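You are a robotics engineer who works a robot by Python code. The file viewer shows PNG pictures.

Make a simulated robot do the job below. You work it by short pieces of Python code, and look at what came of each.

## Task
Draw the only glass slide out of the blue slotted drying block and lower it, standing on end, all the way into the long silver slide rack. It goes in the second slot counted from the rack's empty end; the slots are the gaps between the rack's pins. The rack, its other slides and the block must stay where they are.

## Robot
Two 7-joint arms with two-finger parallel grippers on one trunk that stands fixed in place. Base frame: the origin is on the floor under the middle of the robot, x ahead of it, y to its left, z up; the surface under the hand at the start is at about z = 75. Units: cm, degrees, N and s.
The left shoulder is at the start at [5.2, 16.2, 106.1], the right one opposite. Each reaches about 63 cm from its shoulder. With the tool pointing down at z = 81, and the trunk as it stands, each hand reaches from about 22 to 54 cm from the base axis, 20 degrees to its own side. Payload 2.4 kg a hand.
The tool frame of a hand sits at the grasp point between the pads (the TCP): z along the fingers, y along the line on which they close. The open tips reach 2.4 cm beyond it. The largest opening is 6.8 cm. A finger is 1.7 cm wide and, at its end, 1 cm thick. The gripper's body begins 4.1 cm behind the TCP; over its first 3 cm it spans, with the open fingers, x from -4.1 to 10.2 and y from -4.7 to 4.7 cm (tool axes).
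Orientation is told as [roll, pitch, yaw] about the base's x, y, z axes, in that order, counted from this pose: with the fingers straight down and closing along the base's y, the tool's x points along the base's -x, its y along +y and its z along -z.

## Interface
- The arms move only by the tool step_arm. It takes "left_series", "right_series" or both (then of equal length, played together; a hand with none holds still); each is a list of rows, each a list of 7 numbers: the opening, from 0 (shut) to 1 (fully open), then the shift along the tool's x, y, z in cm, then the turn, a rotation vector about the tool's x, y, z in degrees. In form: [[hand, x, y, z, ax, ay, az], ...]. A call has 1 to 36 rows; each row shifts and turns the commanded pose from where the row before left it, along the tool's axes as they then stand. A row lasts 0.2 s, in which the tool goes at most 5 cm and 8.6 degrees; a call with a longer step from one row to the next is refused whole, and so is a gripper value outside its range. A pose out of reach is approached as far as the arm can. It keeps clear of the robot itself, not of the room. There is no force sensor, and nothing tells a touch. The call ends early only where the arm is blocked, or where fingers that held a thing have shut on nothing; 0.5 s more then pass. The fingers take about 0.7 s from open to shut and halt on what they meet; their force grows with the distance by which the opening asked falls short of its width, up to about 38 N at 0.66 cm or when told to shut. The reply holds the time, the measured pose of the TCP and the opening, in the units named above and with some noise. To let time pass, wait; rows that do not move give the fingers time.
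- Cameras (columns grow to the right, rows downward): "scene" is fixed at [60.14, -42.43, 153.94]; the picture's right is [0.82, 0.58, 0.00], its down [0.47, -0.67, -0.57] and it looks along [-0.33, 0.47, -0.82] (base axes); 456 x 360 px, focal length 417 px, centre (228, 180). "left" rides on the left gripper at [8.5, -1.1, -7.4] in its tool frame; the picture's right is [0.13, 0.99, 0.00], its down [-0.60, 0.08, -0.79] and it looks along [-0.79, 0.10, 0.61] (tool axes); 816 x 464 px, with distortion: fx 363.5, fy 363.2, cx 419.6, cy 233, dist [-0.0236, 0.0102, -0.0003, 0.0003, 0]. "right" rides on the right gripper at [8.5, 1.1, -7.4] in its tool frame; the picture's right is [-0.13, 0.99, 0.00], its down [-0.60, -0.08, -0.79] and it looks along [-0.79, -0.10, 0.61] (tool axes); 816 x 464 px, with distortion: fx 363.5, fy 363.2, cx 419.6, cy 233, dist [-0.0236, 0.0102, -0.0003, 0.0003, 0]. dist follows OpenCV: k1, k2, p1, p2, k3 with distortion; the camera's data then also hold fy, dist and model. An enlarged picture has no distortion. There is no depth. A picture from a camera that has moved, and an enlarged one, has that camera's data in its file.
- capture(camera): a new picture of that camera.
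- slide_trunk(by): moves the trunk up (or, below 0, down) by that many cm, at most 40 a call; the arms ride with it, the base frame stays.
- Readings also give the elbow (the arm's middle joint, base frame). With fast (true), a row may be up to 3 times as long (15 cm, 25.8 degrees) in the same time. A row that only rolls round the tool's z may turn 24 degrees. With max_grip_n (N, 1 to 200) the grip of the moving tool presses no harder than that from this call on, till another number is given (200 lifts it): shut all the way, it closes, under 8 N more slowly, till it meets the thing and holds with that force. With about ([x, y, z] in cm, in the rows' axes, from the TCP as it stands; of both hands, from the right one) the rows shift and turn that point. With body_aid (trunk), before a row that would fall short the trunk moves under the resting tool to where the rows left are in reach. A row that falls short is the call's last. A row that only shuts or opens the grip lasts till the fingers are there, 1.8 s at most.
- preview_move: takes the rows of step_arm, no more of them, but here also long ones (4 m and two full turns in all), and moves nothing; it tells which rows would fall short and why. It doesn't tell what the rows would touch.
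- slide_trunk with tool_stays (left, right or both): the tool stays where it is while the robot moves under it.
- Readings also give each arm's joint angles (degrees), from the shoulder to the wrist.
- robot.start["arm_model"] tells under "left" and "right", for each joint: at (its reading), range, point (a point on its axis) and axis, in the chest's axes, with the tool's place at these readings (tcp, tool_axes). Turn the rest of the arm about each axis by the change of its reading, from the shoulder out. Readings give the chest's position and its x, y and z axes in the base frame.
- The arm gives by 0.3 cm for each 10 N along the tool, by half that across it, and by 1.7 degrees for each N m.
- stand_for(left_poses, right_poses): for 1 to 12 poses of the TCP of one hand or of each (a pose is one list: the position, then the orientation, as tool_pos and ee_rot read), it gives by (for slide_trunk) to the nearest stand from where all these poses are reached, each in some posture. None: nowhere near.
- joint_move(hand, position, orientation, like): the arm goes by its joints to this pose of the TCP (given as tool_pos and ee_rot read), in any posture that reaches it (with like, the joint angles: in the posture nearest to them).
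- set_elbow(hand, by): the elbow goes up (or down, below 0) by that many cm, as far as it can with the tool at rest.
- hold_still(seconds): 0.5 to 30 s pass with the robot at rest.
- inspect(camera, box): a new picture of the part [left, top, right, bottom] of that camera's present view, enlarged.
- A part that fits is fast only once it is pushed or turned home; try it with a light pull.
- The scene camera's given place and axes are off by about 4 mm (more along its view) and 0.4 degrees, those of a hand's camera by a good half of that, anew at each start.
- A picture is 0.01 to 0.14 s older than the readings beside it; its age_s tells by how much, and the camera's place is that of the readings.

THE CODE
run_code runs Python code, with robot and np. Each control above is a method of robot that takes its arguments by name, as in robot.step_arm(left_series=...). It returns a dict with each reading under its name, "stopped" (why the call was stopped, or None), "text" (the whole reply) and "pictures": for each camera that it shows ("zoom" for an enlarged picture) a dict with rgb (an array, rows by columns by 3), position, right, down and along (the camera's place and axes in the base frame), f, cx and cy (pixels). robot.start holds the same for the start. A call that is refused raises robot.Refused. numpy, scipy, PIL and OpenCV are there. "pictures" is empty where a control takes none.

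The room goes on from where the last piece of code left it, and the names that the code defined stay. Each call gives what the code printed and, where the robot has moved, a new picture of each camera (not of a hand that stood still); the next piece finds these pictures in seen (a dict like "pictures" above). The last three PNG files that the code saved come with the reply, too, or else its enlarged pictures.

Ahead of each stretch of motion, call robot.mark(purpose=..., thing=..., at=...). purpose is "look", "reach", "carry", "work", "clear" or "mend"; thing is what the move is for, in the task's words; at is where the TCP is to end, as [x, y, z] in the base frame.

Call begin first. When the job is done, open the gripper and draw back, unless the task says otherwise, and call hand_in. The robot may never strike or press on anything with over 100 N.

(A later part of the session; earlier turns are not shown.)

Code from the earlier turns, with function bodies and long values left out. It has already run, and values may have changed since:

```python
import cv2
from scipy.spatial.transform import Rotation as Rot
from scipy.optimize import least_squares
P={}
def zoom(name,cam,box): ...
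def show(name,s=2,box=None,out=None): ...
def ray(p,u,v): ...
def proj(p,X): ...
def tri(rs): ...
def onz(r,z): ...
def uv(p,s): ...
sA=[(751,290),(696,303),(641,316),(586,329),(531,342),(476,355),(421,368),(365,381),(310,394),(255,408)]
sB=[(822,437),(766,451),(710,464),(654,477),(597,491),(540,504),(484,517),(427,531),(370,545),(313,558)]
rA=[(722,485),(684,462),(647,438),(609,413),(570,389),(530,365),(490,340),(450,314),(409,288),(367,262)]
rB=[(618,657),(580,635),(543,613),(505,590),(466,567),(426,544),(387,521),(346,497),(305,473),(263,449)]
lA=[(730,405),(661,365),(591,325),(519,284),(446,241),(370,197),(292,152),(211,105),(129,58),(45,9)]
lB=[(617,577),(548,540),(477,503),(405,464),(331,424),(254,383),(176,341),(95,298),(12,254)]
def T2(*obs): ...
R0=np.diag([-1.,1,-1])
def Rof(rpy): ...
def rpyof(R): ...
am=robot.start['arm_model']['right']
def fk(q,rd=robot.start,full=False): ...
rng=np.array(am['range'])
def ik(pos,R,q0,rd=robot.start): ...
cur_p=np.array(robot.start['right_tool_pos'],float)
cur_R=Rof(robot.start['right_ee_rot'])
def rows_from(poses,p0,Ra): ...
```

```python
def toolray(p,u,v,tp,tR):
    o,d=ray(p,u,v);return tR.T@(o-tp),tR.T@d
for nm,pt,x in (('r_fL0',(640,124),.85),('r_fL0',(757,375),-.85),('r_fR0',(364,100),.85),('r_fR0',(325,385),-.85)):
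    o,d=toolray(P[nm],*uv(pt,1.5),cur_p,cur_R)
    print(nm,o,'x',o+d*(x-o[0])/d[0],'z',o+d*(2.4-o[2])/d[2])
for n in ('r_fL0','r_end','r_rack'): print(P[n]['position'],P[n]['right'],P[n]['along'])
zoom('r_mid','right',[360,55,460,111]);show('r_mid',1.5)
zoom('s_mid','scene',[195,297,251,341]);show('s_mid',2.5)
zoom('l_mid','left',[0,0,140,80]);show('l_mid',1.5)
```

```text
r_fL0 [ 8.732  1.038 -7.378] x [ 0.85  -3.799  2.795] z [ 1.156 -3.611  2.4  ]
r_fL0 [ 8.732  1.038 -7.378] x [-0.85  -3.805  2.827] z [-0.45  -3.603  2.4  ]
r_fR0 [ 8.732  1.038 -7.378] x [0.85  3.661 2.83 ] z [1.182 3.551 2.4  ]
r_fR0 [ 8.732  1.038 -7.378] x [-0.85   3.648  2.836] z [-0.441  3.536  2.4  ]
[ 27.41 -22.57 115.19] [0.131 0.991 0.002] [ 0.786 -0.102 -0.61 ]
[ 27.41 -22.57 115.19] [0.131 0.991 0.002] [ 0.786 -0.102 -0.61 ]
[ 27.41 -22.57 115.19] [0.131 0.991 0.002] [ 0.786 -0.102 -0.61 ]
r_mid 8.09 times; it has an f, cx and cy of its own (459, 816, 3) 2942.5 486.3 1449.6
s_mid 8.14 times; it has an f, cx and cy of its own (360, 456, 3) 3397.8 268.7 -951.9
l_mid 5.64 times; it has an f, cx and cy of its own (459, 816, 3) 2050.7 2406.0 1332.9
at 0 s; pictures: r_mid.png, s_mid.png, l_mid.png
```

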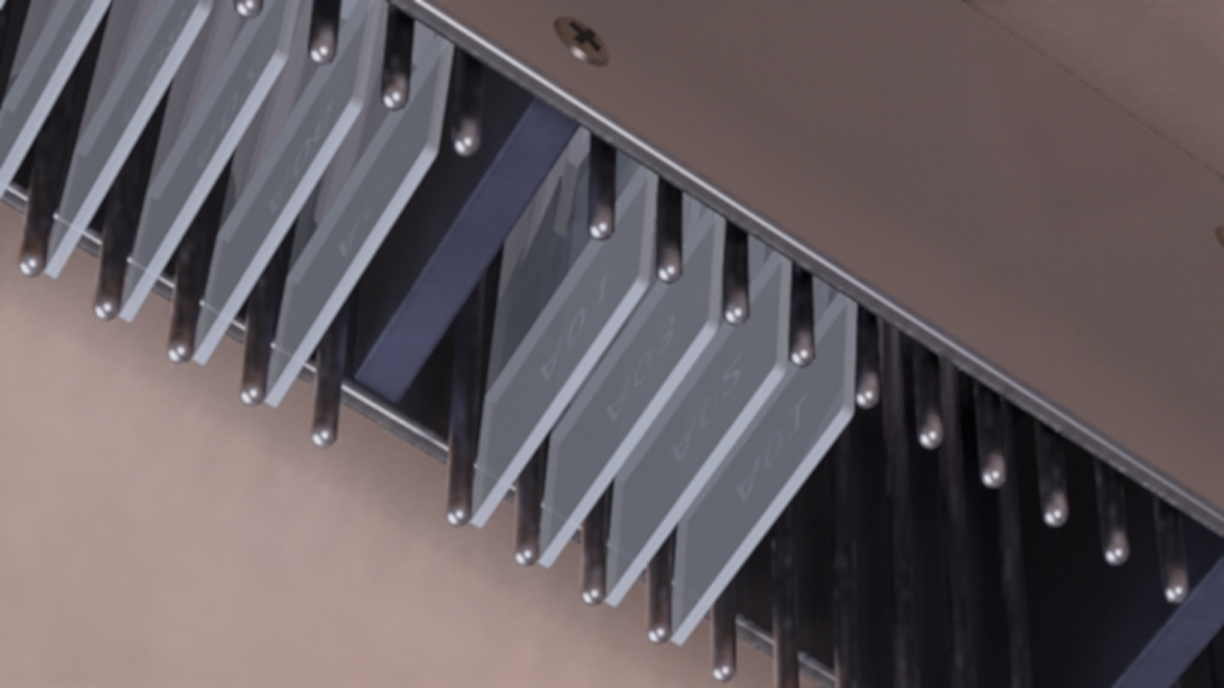

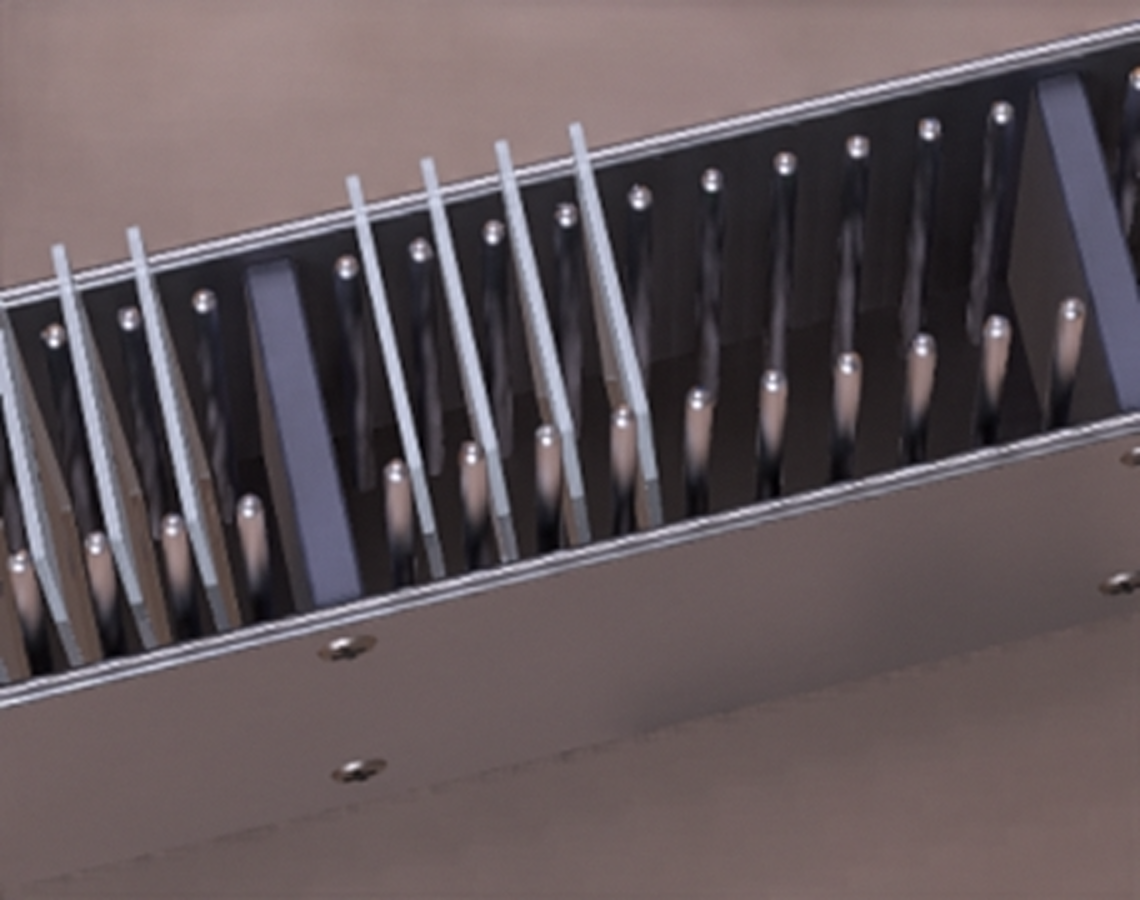

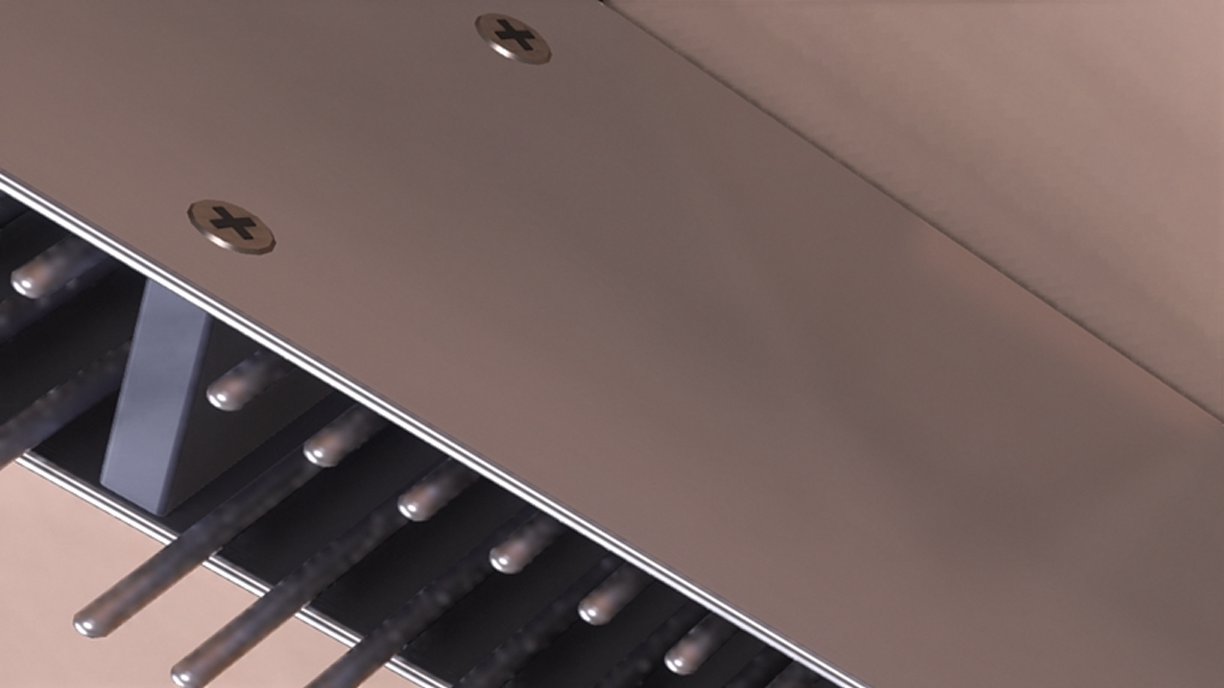

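```python
sl_s=[((353,178),(430,533)),((427,160),(503,515)),((501,143),(577,496)),((575,125),(651,478)),((133,230),(211,585))]
sl_r=[((641,287),(476,526)),((710,329),(543,566)),((778,372),(611,605)),((846,413),(677,644)),((430,153),(272,405))]
for a,b in zip(sl_s,sl_r):
    n,_=T2(('s_mid',a[0],2.5),('r_mid',b[0],1.5));f,_=T2(('s_mid',a[1],2.5),('r_mid',b[1],1.5));print(n,f,np.linalg.norm(n-f))
for a,b in zip([(346,267),(420,250),(493,232),(567,215),(639,198)],[(601,227),(669,270),(736,311),(802,353),(868,395)]): print('A',T2(('s_mid',a,2.5),('r_mid',b,1.5)))
for a,b in zip([(396,470),(472,452),(547,434),(623,416),(698,398)],[(459,514),(526,553),(593,592),(659,631),(724,670)]): print('B',T2(('s_mid',a,2.5),('r_mid',b,1.5)))
for i in range(3):
    c=robot.capture(camera='right');print({k:v for k,v in c.items() if k!='pictures'},c['pictures']['right']['position'])
```

```text
[ 44.825 -25.427  83.74 ] [ 46.972 -27.178  83.083] 2.846956888438631
[ 45.235 -24.954  83.728] [ 47.382 -26.709  83.099] 2.84383359929033
[ 45.653 -24.484  83.722] [ 47.793 -26.226  83.108] 2.827030042946362
[ 46.067 -24.004  83.709] [ 48.21  -25.75   83.118] 2.8267902249852828
[ 43.594 -26.817  83.739] [ 45.746 -28.563  83.069] 2.8509454557934992
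A (array([ 44.964, -25.774,  82.542]), array([0.053, 0.053]))
A (array([ 45.385, -25.301,  82.532]), array([0.057, 0.057]))
A (array([ 45.795, -24.825,  82.522]), array([0.061, 0.061]))
A (array([ 46.219, -24.351,  82.513]), array([0.065, 0.065]))
A (array([ 46.636, -23.878,  82.519]), array([0.058, 0.058]))
B (array([ 46.526, -27.134,  83.681]), array([0.047, 0.047]))
B (array([ 46.943, -26.663,  83.668]), array([0.055, 0.055]))
B (array([ 47.359, -26.191,  83.662]), array([0.056, 0.056]))
B (array([ 47.781, -25.715,  83.657]), array([0.059, 0.059]))
B (array([ 48.201, -25.243,  83.662]), array([0.059, 0.059]))
{'stopped': None, 'text': 'taken', 'taken': ''} [ 27.41 -22.57 115.19]
{'stopped': None, 'text': 'taken', 'taken': ''} [ 27.41 -22.57 115.19]
{'stopped': None, 'text': 'taken', 'taken': ''} [ 27.41 -22.57 115.19]
at 0 s; pictures: none, as the robot has not moved
```

```python
zoom('s_lh','scene',[235,0,375,135]);
im=P['s_lh']['rgb'].copy()
for X in [(33.87,6.52,109.06),(32.1,6.5,109),(33.87,4.5,109.06),(33.87,8.5,109.06),(42.3,4.1,99.2)]:
    u=proj(P['s_lh'],np.array(X))[0];cv2.circle(im,(int(u[0]),int(u[1])),2,(255,0,0),-1)
show(im,2.5,out='a.png')
q=np.array(am['at'])
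for p in ([34.6,-3.1,88],[34.6,-3.1,84.4],[34.6,-3.1,90.5]):
    q,e=ik(np.array(p),Rof([0,-15,-45]),q);print(q.round(),e,np.array(fk(q,full=True)[2][3:]))
```

```text
s_lh 2.67 times; it has an f, cx and cy of its own (360, 456, 3) 1112.7 22.7 480.0
[  99.   20.  -96.  109. -101.   95.  -46.] 4.075238395704739e-06 [[ 28.593 -21.975 106.271]
 [ 31.327 -14.992 105.526]
 [ 31.558  -0.051 104.033]
 [ 32.564  -1.066  98.719]]
[  94.   19. -100.  107. -107.   91.  -45.] 2.480665715709176e-07 [[ 28.587 -21.741 104.329]
 [ 31.312 -14.864 102.889]
 [ 31.557  -0.051 100.433]
 [ 32.564  -1.066  95.119]]
[102.  20. -93. 109. -98.  97. -46.] 4.0753023126574276e-07 [[ 28.523 -22.054 107.601]
 [ 31.278 -15.044 107.35 ]
 [ 31.558  -0.051 106.533]
 [ 32.564  -1.066 101.219]]
at 0 s; pictures: a.png
```

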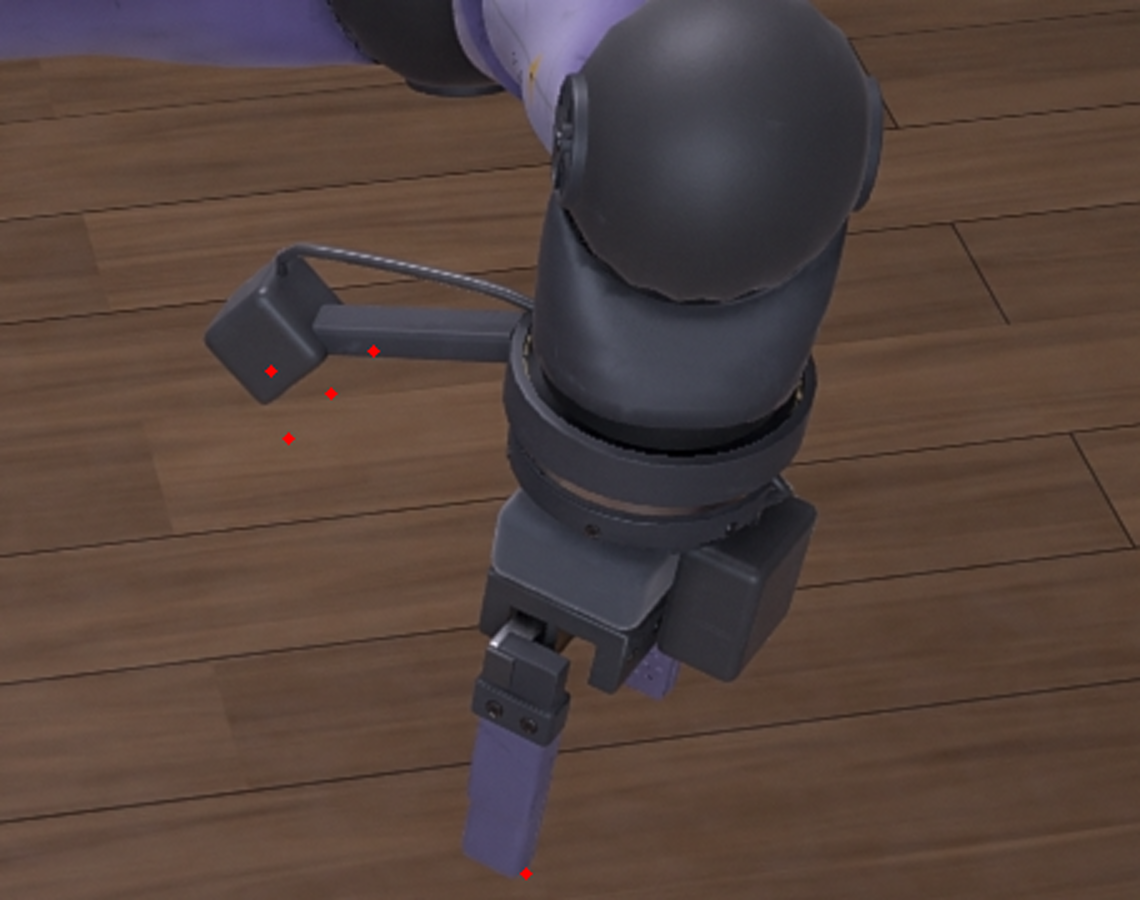

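```python
from scipy.spatial.transform import Slerp
cmd={'p':np.array([36.03,-23.64,107.8]),'R':Rof([0.1,0,-0.1]),'g':1.0}
LOG=[]
def go(pts,R1=None,g1=None,n=10,tail=0,**kw):
    # Bezier through control points, eased
    R1=cmd['R'] if R1 is None else R1; g1=cmd['g'] if g1 is None else g1
    C=np.array([cmd['p']]+[np.array(p,float) for p in pts])
    def bez(t):
        Q=C.copy()
        while len(Q)>1: Q=Q[:-1]*(1-t)+Q[1:]*t
        return Q[0]
    ts=np.linspace(0,1,200);B=np.array([bez(t) for t in ts]);L=np.r_[0,np.cumsum(np.linalg.norm(np.diff(B,axis=0),axis=1))]
    sl=Slerp([0,1],Rot.from_matrix([cmd['R'],R1]));poses=[]
    for i in range(1,n+1):
        s=.5-.5*np.cos(np.pi*i/n); t=np.interp(s*L[-1],L,ts) if L[-1]>1e-6 else s
        poses.append((cmd['g']+(g1-cmd['g'])*s,bez(t),sl(min(s,1)).as_matrix()))
    poses+= [poses[-1]]*tail
    return play(poses,**kw)
def play(poses,**kw):
    r=robot.step_arm(right_series=rows_from(poses,cmd['p'],cmd['R']),**kw)
    cmd.update(g=poses[-1][0],p=np.array(poses[-1][1],float),R=poses[-1][2]);LOG.append((dict(cmd),r))
    print(r['text']);print('cmd',cmd['p'],rpyof(cmd['R']));return r
robot.mark(purpose='reach',thing='glass slide in the blue drying block',at=[34.6,-3.1,88])
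r=go([[34.9,-6,97],[34.6,-3.1,88]],Rof([0,-15,-45.1]),0.32,n=13)
```

```text
t: 3.9
left_tool_pos: [42.22, 7.77, 101.58]
left_ee_rot: [0.1, 0.1, -0.1]
left_grip_width: 6.79
left_joint angles: [107.2, 23.0, -75.4, 76.4, -85.4, 109.9, -124.7]
left_elbow: [27.58, 23.17, 110.66]
right_tool_pos: [34.44, -3.03, 87.92]
right_ee_rot: [-0.2, -15.2, -44.9]
right_grip_width: 2.1
right_joint angles: [114.7, 16.2, -112.8, 111.0, -91.1, 78.9, -42.2]
right_elbow: [27.75, -20.4, 112.19]
right joints allow a turn about the tool's z of: [210.0, -120.0]
trunk travel left (down, up): [-27.6, 57.4]
chest position: [3.79, -0.02, 106.35]
chest axes: [[0.9909, 0.0, -0.1347], [0.0, 1.0, -0.0003], [0.1347, 0.0003, 0.9909]]
cmd [34.6 -3.1 88. ] [  0.  -15.  -45.1]
at 4 s; pictures: scene, right
```

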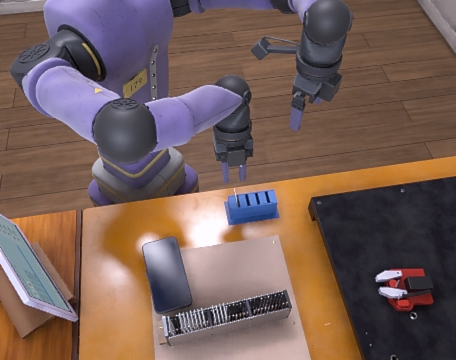

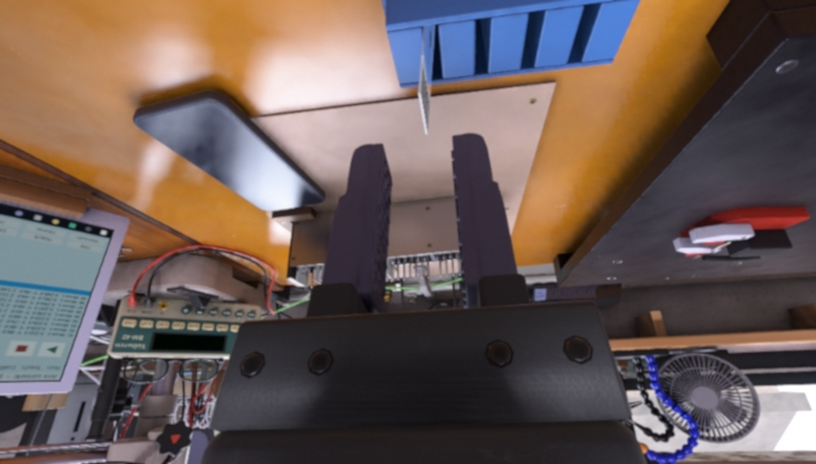

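```python
P['r1']=seen['right']
zoom('r1_a','right',[340,0,500,91]);show('r1_a',1.5)
zoom('r1_b','right',[340,85,500,176]);show('r1_b',1.5)
zoom('s1','scene',[200,155,276,215]);show('s1',2.5)
zoom('r1_c','right',[490,0,650,110]);
print(P['r1']['position'],P['r1']['right'],P['r1']['along'])
```

```text
r1_a 4.96 times; it has an f, cx and cy of its own (459, 816, 3) 1801.8 406.2 1165.7
r1_b 5.00 times; it has an f, cx and cy of its own (459, 816, 3) 1818.2 406.2 744.2
s1 6.00 times; it has an f, cx and cy of its own (360, 456, 3) 2503.7 168.0 150.0
r1_c 4.08 times; it has an f, cx and cy of its own (459, 816, 3) 1484.5 -212.2 963.1
[28.11  4.86 93.02] [0.79  0.613 0.029] [ 0.575 -0.723 -0.383]
at 4 s; pictures: r1_a.png, r1_b.png, s1.png
```

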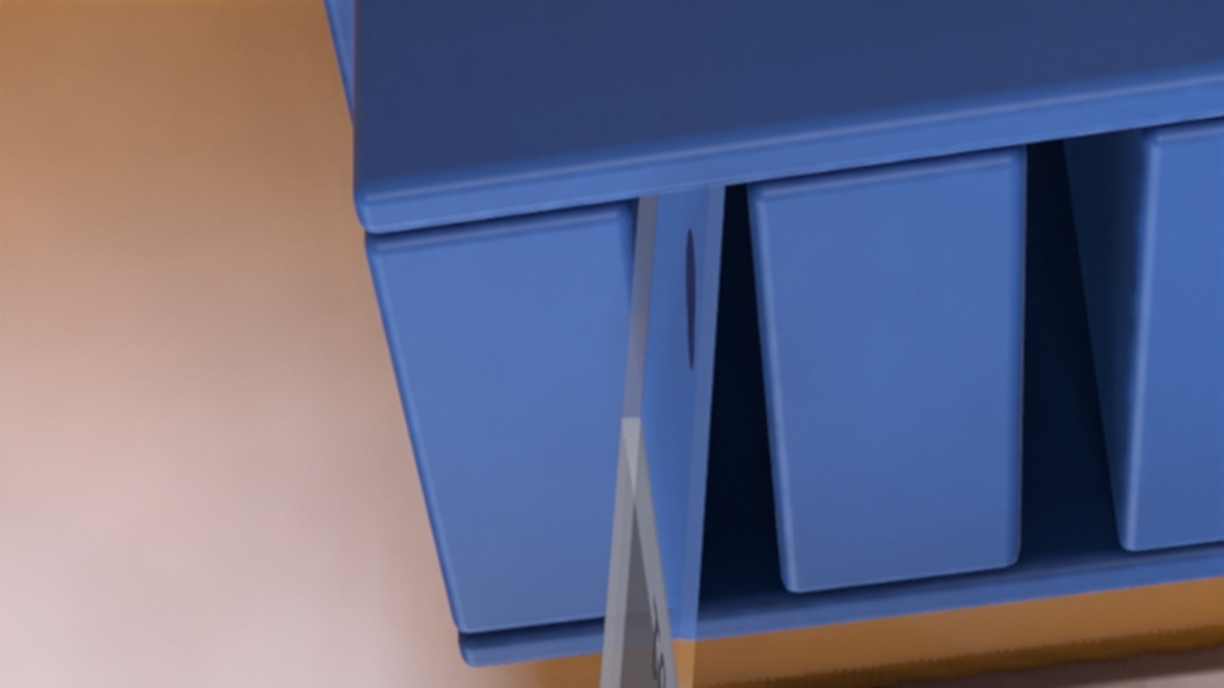

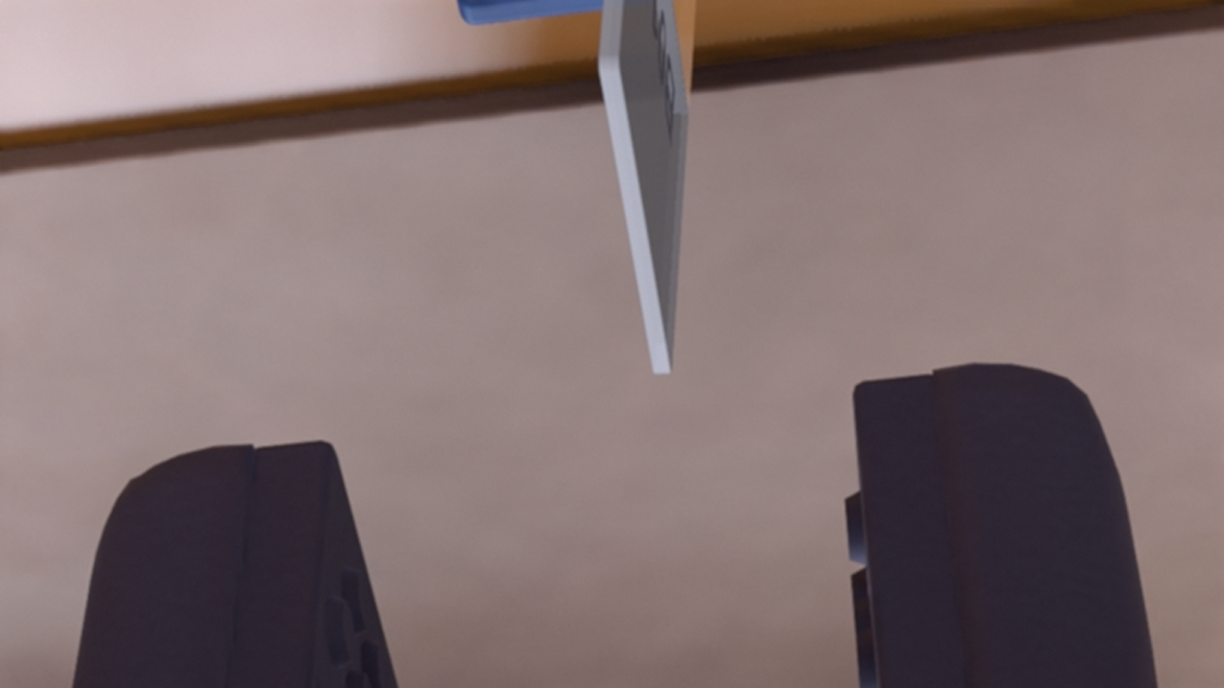

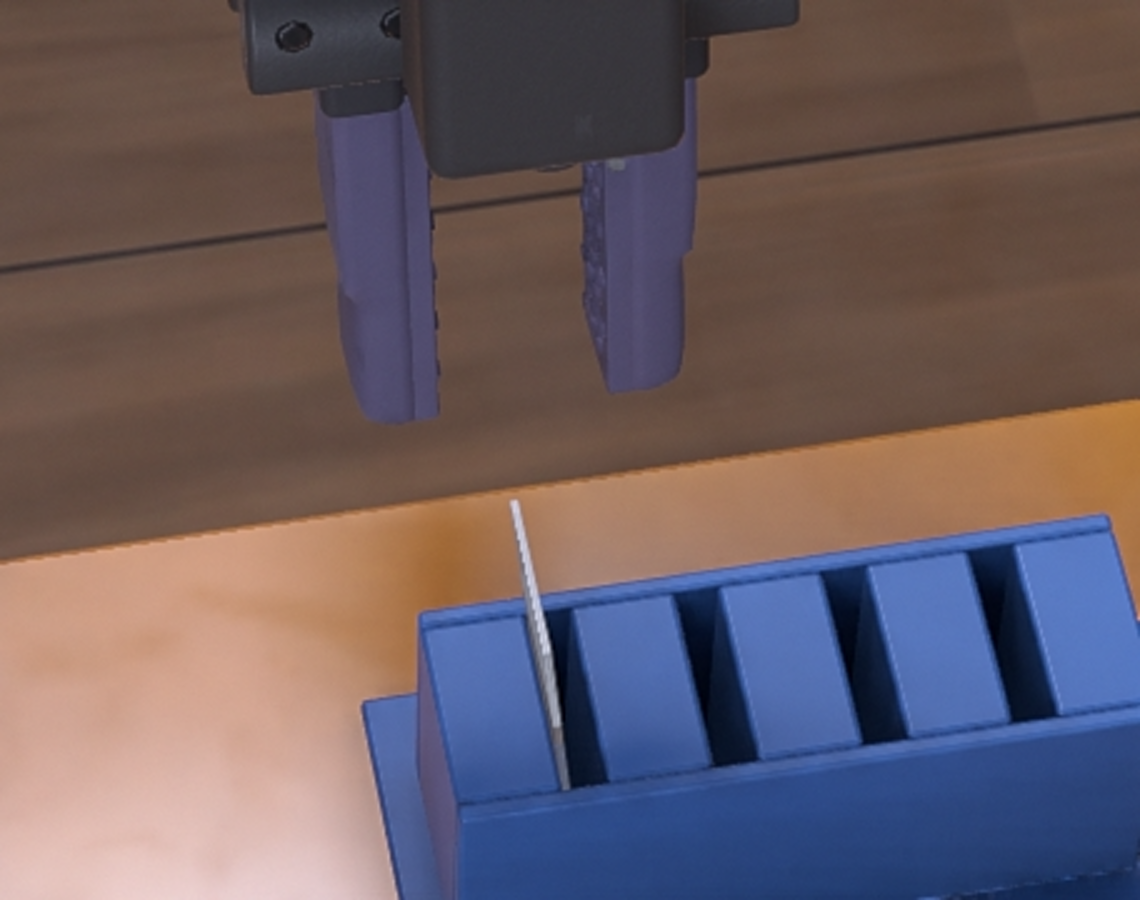

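```python
show('r1_c',1.5)
zoom('s_screw','scene',[240,200,316,260]);show('s_screw',2.5)
zoom('r1_d','right',[340,125,500,216]);show('r1_d',1.5)
```

```text
s_screw 6.00 times; it has an f, cx and cy of its own (360, 456, 3) 2503.7 -72.0 -120.0
r1_d 5.03 times; it has an f, cx and cy of its own (459, 816, 3) 1826.6 406.0 544.5
at 4 s; pictures: r1_c.png, s_screw.png, r1_d.png
```

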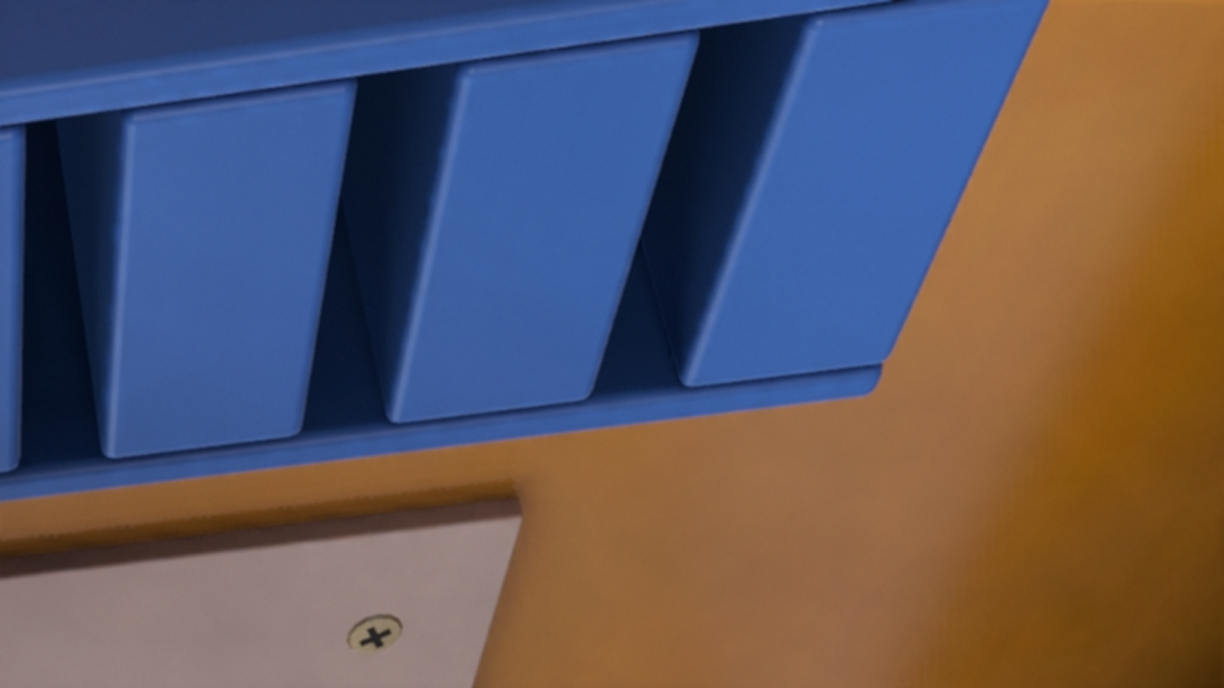

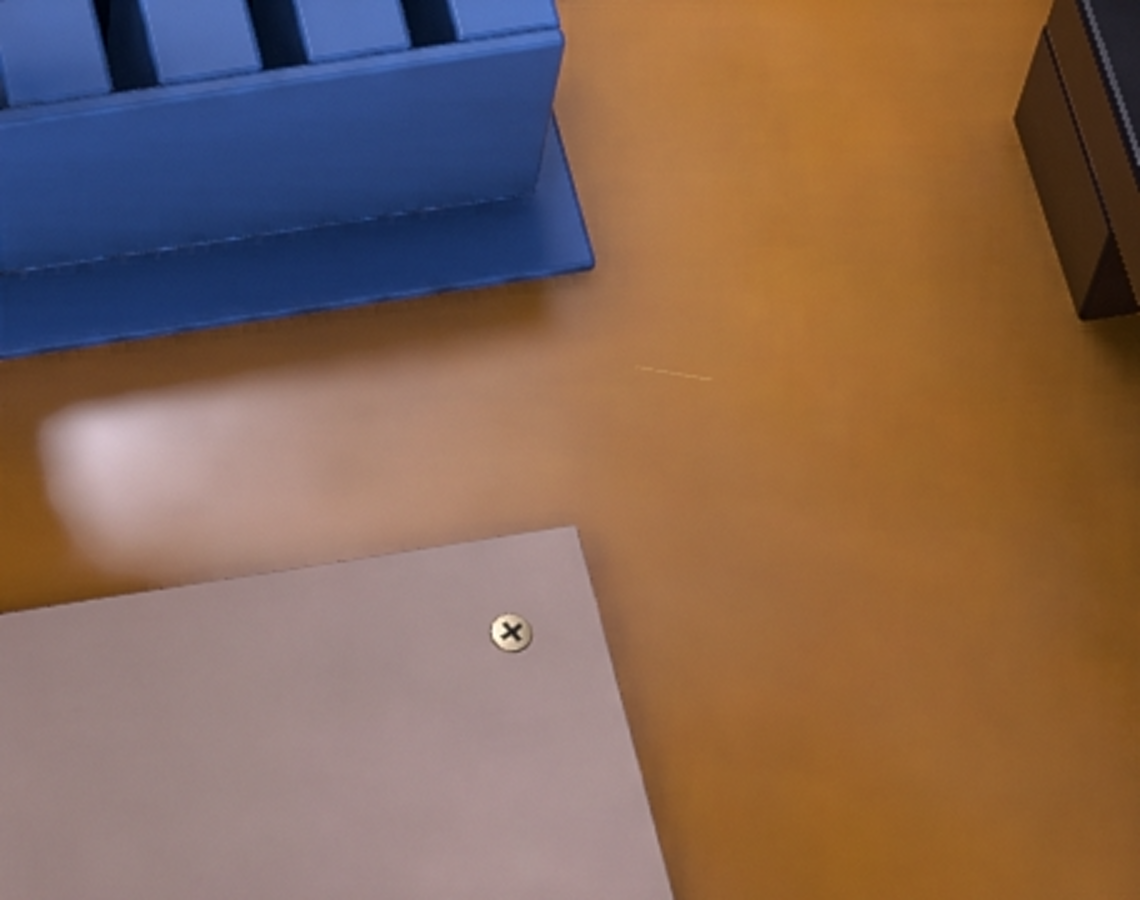

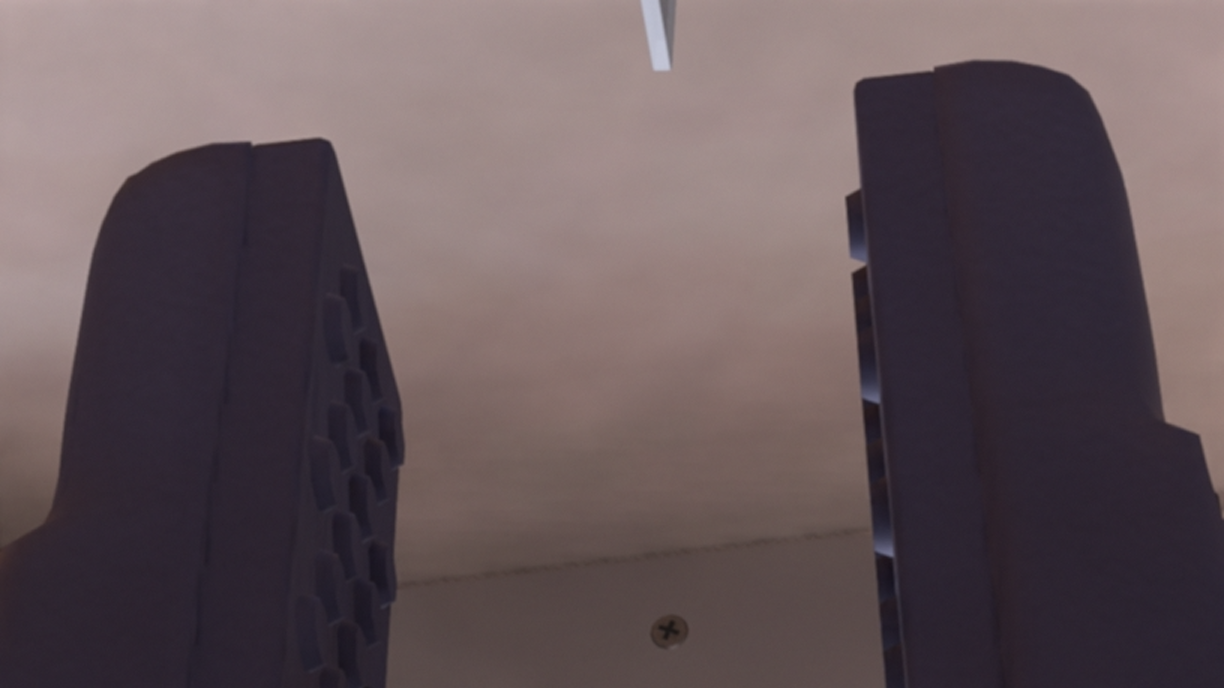

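```python
def camR(p): 
    M=np.array([p['right'],p['down'],p['along']]).T;U,_,V=np.linalg.svd(M);return U@V
Rm=camR(dict(right=[-0.13,0.99,0],down=[-0.60,-0.08,-0.79],along=[-0.79,-0.10,0.61]));tm=np.array([8.5,1.1,-7.4])
ST=[]  # stations: (reading, picture)
ST.append((robot.start,P['r_end']));ST.append((r,P['r1']))
for rd,p in ST:
    R=Rof(rd['right_ee_rot']);print((R.T@camR(p)).T,R.T@(p['position']-rd['right_tool_pos']))
Rm=Rot.from_matrix([Rof(rd['right_ee_rot']).T@camR(p) for rd,p in ST]).mean().as_matrix()
OBS=[] # name, pic, station, uv, sigma(px of shown)
def ob(name,pic,st,pt,s=None,sig=2.):
    s=s or (2.5 if pic[0]=='s' else 1.5);OBS.append((name,pic,st,uv(pt,s),sig/s))
for nm,s,rr,l in (('A',sA,rA,lA),('B',sB,rB,lB)):
    for i in (0,1,2,3,5,8):
        ob(nm+str(i),'s_end',0,s[i]);ob(nm+str(i),'r_end',0,rr[i]);ob(nm+str(i),'l_end',0,l[i])
for n,a,b in (('Am',(346,267),(601,227)),('Bm',(396,470),(459,514)),('Am2',(639,198),(868,395)),('Bm2',(698,398),(724,670)),('S1',(353,178),(641,287)),('S4',(575,125),(846,413))):
    ob(n,'s_mid',0,a);ob(n,'r_mid',0,b)
for n,a,b in (('Af',(406,373),(397,276)),('Bf',(428,538),(295,506)),('E1',(192,342),(204,129)),('E2',(238,653),(79,424))):
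    ob(n,'s_full',0,a);ob(n,'r_full',0,b)
ob('u2','r_end',0,(354,137));ob('u2','l_mid',0,(231,226));ob('ue','r_end',0,(765,405));ob('ue','l_end',0,(834,335));ob('le','r_end',0,(719,224));ob('le','l_end',0,(994,155))
ob('l1','r_full',0,(924,307));ob('l1','r1_d',1,(669,631))
ob('bs1','s_end',0,(931,758));ob('bs1','l_end',0,(1024,402))
ob('bs2','s_screw',1,(511,632));ob('bs2','r1_c',1,(374,635));ob('bc','s_screw',1,(576,527));ob('bc','r1_c',1,(522,516))
for n,a,b in (('p2nl',(403,360),(750,194)),('p2nr',(499,346),(1026,158)),('p2fl',(438,522),(783,595)),('p2fr',(534,507),(1020,567)),('p1fl',(296,543),(457,634)),('p1nl',(265,379),(366,247)),('p1nr',(359,366),(633,212))):
    ob(n,'s_block',1,a,sig=3);ob(n,'r1_a',1,b,sig=6)
for n,a,b in (('p5fl',(859,459),(680,389)),('p5fr',(953,444),(887,362))):
    ob(n,'s_block',1,a,sig=3);ob(n,'r1_c',1,b,sig=6)
ob('sn','s_slide',1,(393,168),sig=3);ob('sn','r1_b',1,(609,62));ob('sf','s_slide',1,(459,482),sig=5);ob('sf','r1_b',1,(662,373))
# finger tip corners: ('F',sx,sy)
for pic,st,pt,sx,sy,s in (('r_fL0',0,(642,121),1,-1,1.5),('r_fL0',0,(758,375),-1,-1,1.5),('r_fR0',0,(362,98),1,1,1.5),('r_fR0',0,(324,385),-1,1,1.5),('s_rf',0,(599,606),-1,-1,2),('s1',1,(440,415),-1,-1,2.5),('s1',1,(610,393),-1,1,2.5),('r1_d',1,(330,136),1,-1,1.5),('r1_d',1,(402,402),-1,-1,1.5),('r1_d',1,(853,79),1,1,1.5)):
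    ob(('F',sx,sy),pic,st,pt,s,sig=3)
W={0:6.8,1:2.15}
def rv(x): return Rot.from_rotvec(np.radians(x)).as_matrix()
SIGP={}
def BA(extra=None,init={}):
    names=sorted({o[0] for o in OBS if isinstance(o[0],str)});ix={n:i for i,n in enumerate(names)}
    X0=[init[n] if n in init else tri([ray(P[o[1]],*o[3]) for o in OBS if o[0]==n])[0] for n in names]
    ns=len(ST);k=21+6*ns
    x0=np.r_[np.zeros(k),np.ravel(X0)]
    def unpack(x):
        S={'s':(P['s_end']['position']+x[0:3],rv(x[3:6])@camR(P['s_end'])),'l':(P['l_end']['position']+x[6:9],rv(x[9:12])@camR(P['l_end']))}
        S['m']=(tm+x[12:15],rv(x[15:18])@Rm);S['f']=x[18:21]
        S['H']=[(np.array(rd['right_tool_pos'])+x[21+6*i:24+6*i],rv(x[24+6*i:27+6*i])@Rof(rd['right_ee_rot'])) for i,(rd,p) in enumerate(ST)]
        S['C']=[(h[0]+h[1]@S['m'][0],h[1]@S['m'][1]) for h in S['H']]
        S['X']={n:x[k+3*i:k+3*i+3] for n,i in ix.items()};return S
    def f(x,v=False):
        S=unpack(x);res=[]
        for n,pic,st,u,sg in OBS:
            h=S['H'][st]
            if not isinstance(n,str): X=h[0]+h[1]@np.array([n[1]*(.85+S['f'][0]),n[2]*(W[st]/2+.08+S['f'][1]),2.4+S['f'][2]])
            elif n[0]=='T': X=h[0]+h[1]@S['X'][n]
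            else: X=S['X'][n]
            c=S['C'][st] if pic[0]=='r' else S[pic[0]];y=c[1].T@(X-c[0]);p=P[pic]
            e=np.array([p['cx']+p['f']*y[0]/y[2]-u[0],p['cy']+p['f']*y[1]/y[2]-u[1]])/sg;res.append(e)
            if v and np.abs(e).max()>2: print('res',n,pic,e)
        res+=[x[0:3]/.4,x[3:6]/.4,x[6:9]/.25,x[9:12]/.27,x[12:15]/.22,x[15:18]/.25,x[18:21]/.05]
        for i,(rd,p) in enumerate(ST):
            h=S['H'][i]
            res+=[x[21+6*i:24+6*i]/.07,x[24+6*i:27+6*i]/.12,(h[0]+h[1]@tm-p['position'])/.07,Rot.from_matrix(h[1]@Rm@camR(p).T).as_rotvec(degrees=True)/.12]
        X=S['X']
        res.append(np.array([X['A0'][2]-X['Af'][2],X['B0'][2]-X['Bf'][2],X['bs1'][2]-X['bs2'][2],X['E1'][2]-X['E2'][2],X['l1'][2]-X['le'][2]])/.02)
        if extra: res.append(extra(S))
        return np.concatenate(res)
    s=least_squares(f,x0,loss='soft_l1',f_scale=2);f(s.x,True);print('cost',s.cost,'\n',s.x[:18].reshape(-1,6),s.x[18:21],'\n',s.x[21:k].reshape(-1,6))
    return unpack(s.x)
S=BA()
for n,x in S['X'].items(): print(n,x)
print(S['H'][1][0],rpyof(S['H'][1][1]))
```

```text
[[-0.129  0.992 -0.   ]
 [-0.605 -0.079 -0.793]
 [-0.786 -0.102  0.61 ]] [ 8.732  1.038 -7.378]
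[[-0.13   0.991  0.002]
 [-0.606 -0.078 -0.792]
 [-0.785 -0.104  0.611]] [ 8.364  1.094 -7.561]
res le r_end [-15.785  -0.803]
res le l_end [ 3.076 -0.263]
res l1 r1_d [-230.968    1.644]
res ('F', -1, -1) r_fL0 [ 2.252 -0.326]
cost 526.9164434650303 
 [[ 0.257  0.108  0.128 -0.417 -0.58   0.015]
 [ 0.205  0.063 -0.022  0.175 -0.103  0.045]
 [-0.261  0.03   0.264  0.243 -0.338  0.239]] [-0.044 -0.002 -0.001] 
 [[-0.129  0.032 -0.053  0.055  0.04   0.155]
 [ 0.012 -0.106  0.168 -0.109  0.008 -0.163]]
A0 [ 54.248 -16.399  81.664]
A1 [ 53.823 -16.888  81.664]
A2 [ 53.398 -17.367  81.67 ]
A3 [ 52.973 -17.847  81.673]
A5 [ 52.129 -18.811  81.677]
A8 [ 50.854 -20.252  81.693]
Af [ 41.619 -30.739  81.669]
Am [ 45.814 -25.968  81.663]
Am2 [ 47.507 -24.045  81.662]
B0 [ 55.825 -17.791  82.867]
B1 [ 55.403 -18.277  82.868]
B2 [ 54.978 -18.753  82.882]
B3 [ 54.551 -19.229  82.883]
B5 [ 53.699 -20.194  82.888]
B8 [ 52.43  -21.632  82.902]
Bf [ 43.187 -32.127  82.864]
Bm [ 47.385 -27.345  82.868]
Bm2 [ 49.079 -25.428  82.868]
E1 [ 39.742 -31.949  82.519]
E2 [ 42.235 -34.133  82.523]
S1 [ 45.665 -25.611  82.886]
S4 [ 46.922 -24.168  82.872]
bc [46.564 -3.965 75.309]
bs1 [ 58.334 -17.7    75.366]
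bs2 [46.685 -5.911 75.377]
l1 [ 45.257 -26.04   75.842]
le [ 54.367 -16.059  75.873]
p1fl [36.073 -6.507 79.462]
p1nl [34.069 -4.469 79.468]
p1nr [35.114 -3.444 79.463]
p2fl [37.575 -5.01  79.466]
p2fr [38.615 -3.959 79.477]
p2nl [35.574 -2.982 79.454]
p2nr [36.624 -1.938 79.464]
p5fl [42.068 -0.496 79.47 ]
p5fr [43.075  0.544 79.473]
sf [36.799 -5.485 82.757]
sn [35.064 -3.727 82.717]
u2 [ 49.523 -20.765  80.537]
ue [ 54.003 -15.724  80.5  ]
[34.452 -3.136 88.088] [ -0.286 -15.272 -45.04 ]
at 4 s; pictures: none, as the robot has not moved
```

```python
OBS[:]=[o for o in OBS if not(o[0]=='l1' and o[1]=='r_full')]
ob('l1','l_mid',0,(513,38));ob('l1','r_rack',0,(518,204),1,1.5)
S=BA()
for n,x in S['X'].items(): print(n,x)
print(S['H'][1][0],rpyof(S['H'][1][1]))
X=S['X'];d=X['p5fr']-X['p1fl'];print('block axis',np.degrees(np.arctan2(d[1],d[0])));d=X['A0']-X['Af'];print('rack axis',np.degrees(np.arctan2(d[1],d[0])),np.linalg.norm(X['A0']-X['A8'])/8,np.linalg.norm(X['sn']-X['sf']))
```

```text
cost 15.55789889966629 
 [[-0.03  -0.054 -0.095 -0.177 -0.736 -0.054]
 [ 0.207  0.062 -0.127  0.214 -0.095  0.073]
 [-0.384 -0.066  0.279 -0.111 -0.016  0.046]] [-0.057 -0.024 -0.017] 
 [[-0.11  -0.01  -0.015  0.053 -0.02   0.062]
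 [ 0.014 -0.052  0.112  0.008  0.032 -0.063]]
A0 [ 54.19  -16.288  81.637]
A1 [ 53.766 -16.776  81.636]
A2 [ 53.343 -17.254  81.641]
A3 [ 52.919 -17.734  81.643]
A5 [ 52.078 -18.697  81.646]
A8 [ 50.807 -20.135  81.659]
Af [ 41.59  -30.614  81.641]
Am [ 45.774 -25.849  81.631]
Am2 [ 47.464 -23.927  81.629]
B0 [ 55.764 -17.68   82.832]
B1 [ 55.343 -18.166  82.83 ]
B2 [ 54.919 -18.642  82.843]
B3 [ 54.494 -19.117  82.843]
B5 [ 53.645 -20.081  82.846]
B8 [ 52.38  -21.517  82.859]
Bf [ 43.153 -32.001  82.831]
Bm [ 47.339 -27.228  82.837]
Bm2 [ 49.029 -25.313  82.835]
E1 [ 39.719 -31.826  82.496]
E2 [ 42.203 -33.999  82.499]
S1 [ 45.625 -25.5    82.865]
S4 [ 46.879 -24.058  82.849]
bc [46.554 -3.779 75.242]
bs1 [ 58.281 -17.579  75.319]
bs2 [46.669 -5.716 75.319]
l1 [ 49.489 -20.648  76.499]
le [ 53.931 -15.593  76.499]
p1fl [36.077 -6.372 79.431]
p1nl [34.078 -4.353 79.465]
p1nr [35.115 -3.331 79.461]
p2fl [37.57  -4.88  79.439]
p2fr [38.604 -3.831 79.451]
p2nl [35.572 -2.871 79.452]
p2nr [36.616 -1.831 79.463]
p5fl [42.048 -0.374 79.449]
p5fr [43.053  0.666 79.452]
sf [36.79  -5.366 82.724]
sn [35.056 -3.628 82.708]
u2 [ 49.478 -20.642  80.509]
ue [ 53.928 -15.602  80.495]
[34.454 -3.082 88.032] [ -0.217 -15.171 -44.958]
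block axis 45.25641387551916
rack axis 48.666191891079116 0.6404482894556655 2.4545383244683006
at 4 s; pictures: none, as the robot has not moved
```

```python
a=np.radians(45.26);vb=np.array([np.cos(a),np.sin(a),0]);ub=np.array([np.sin(a),-np.cos(a),0]);ez=np.array([0,0,1.])
tgt=27.85*ub+22.70*vb+84.15*ez
d=tgt-S['H'][1][0];print(tgt,d)
robot.mark(purpose='reach',thing='glass slide in the blue drying block',at=tgt.tolist())
p1=cmd['p']+d
r=go([p1+2*ez,p1],Rof([0.1,-15,-44.9]),n=6)
P['r2']=robot.capture(camera='right')['pictures']['right'];ST.append((r,P['r2']));W[2]=2.15
zoom('r2_a','right',[340,125,500,216]);show('r2_a',1.5)
zoom('r2_b','right',[340,45,540,158]);show('r2_b',1.5)
zoom('s2','scene',[208,165,284,225]);show('s2',2.5)
```

```text
[35.76  -3.479 84.15 ] [ 1.306 -0.398 -3.882]
t: 5.5
left_tool_pos: [42.22, 7.77, 101.58]
left_ee_rot: [0.1, 0.1, -0.1]
left_grip_width: 6.79
left_joint angles: [107.2, 23.0, -75.4, 76.5, -85.4, 109.9, -124.6]
left_elbow: [27.73, 23.21, 110.58]
right_tool_pos: [35.82, -3.42, 84.21]
right_ee_rot: [-0.3, -15.2, -44.9]
right_grip_width: 2.1
right_joint angles: [108.9, 15.1, -116.7, 106.0, -96.8, 75.2, -43.7]
right_elbow: [28.43, -20.15, 109.95]
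right joints allow a turn about the tool's z of: [220.0, -120.0]
trunk travel left (down, up): [-27.6, 57.4]
chest position: [3.8, -0.02, 106.35]
chest axes: [[0.9909, 0.0, -0.1348], [0.0, 1.0, -0.0003], [0.1348, 0.0003, 0.9909]]
cmd [35.906 -3.498 84.118] [  0.1 -15.  -44.9]
r2_a 5.03 times; it has an f, cx and cy of its own (459, 816, 3) 1826.6 406.0 544.5
r2_b 4.01 times; it has an f, cx and cy of its own (459, 816, 3) 1459.4 325.6 760.6
s2 6.00 times; it has an f, cx and cy of its own (360, 456, 3) 2503.7 120.0 90.0
at 5 s; pictures: scene, right, r2_a.png, r2_b.png, s2.png
```

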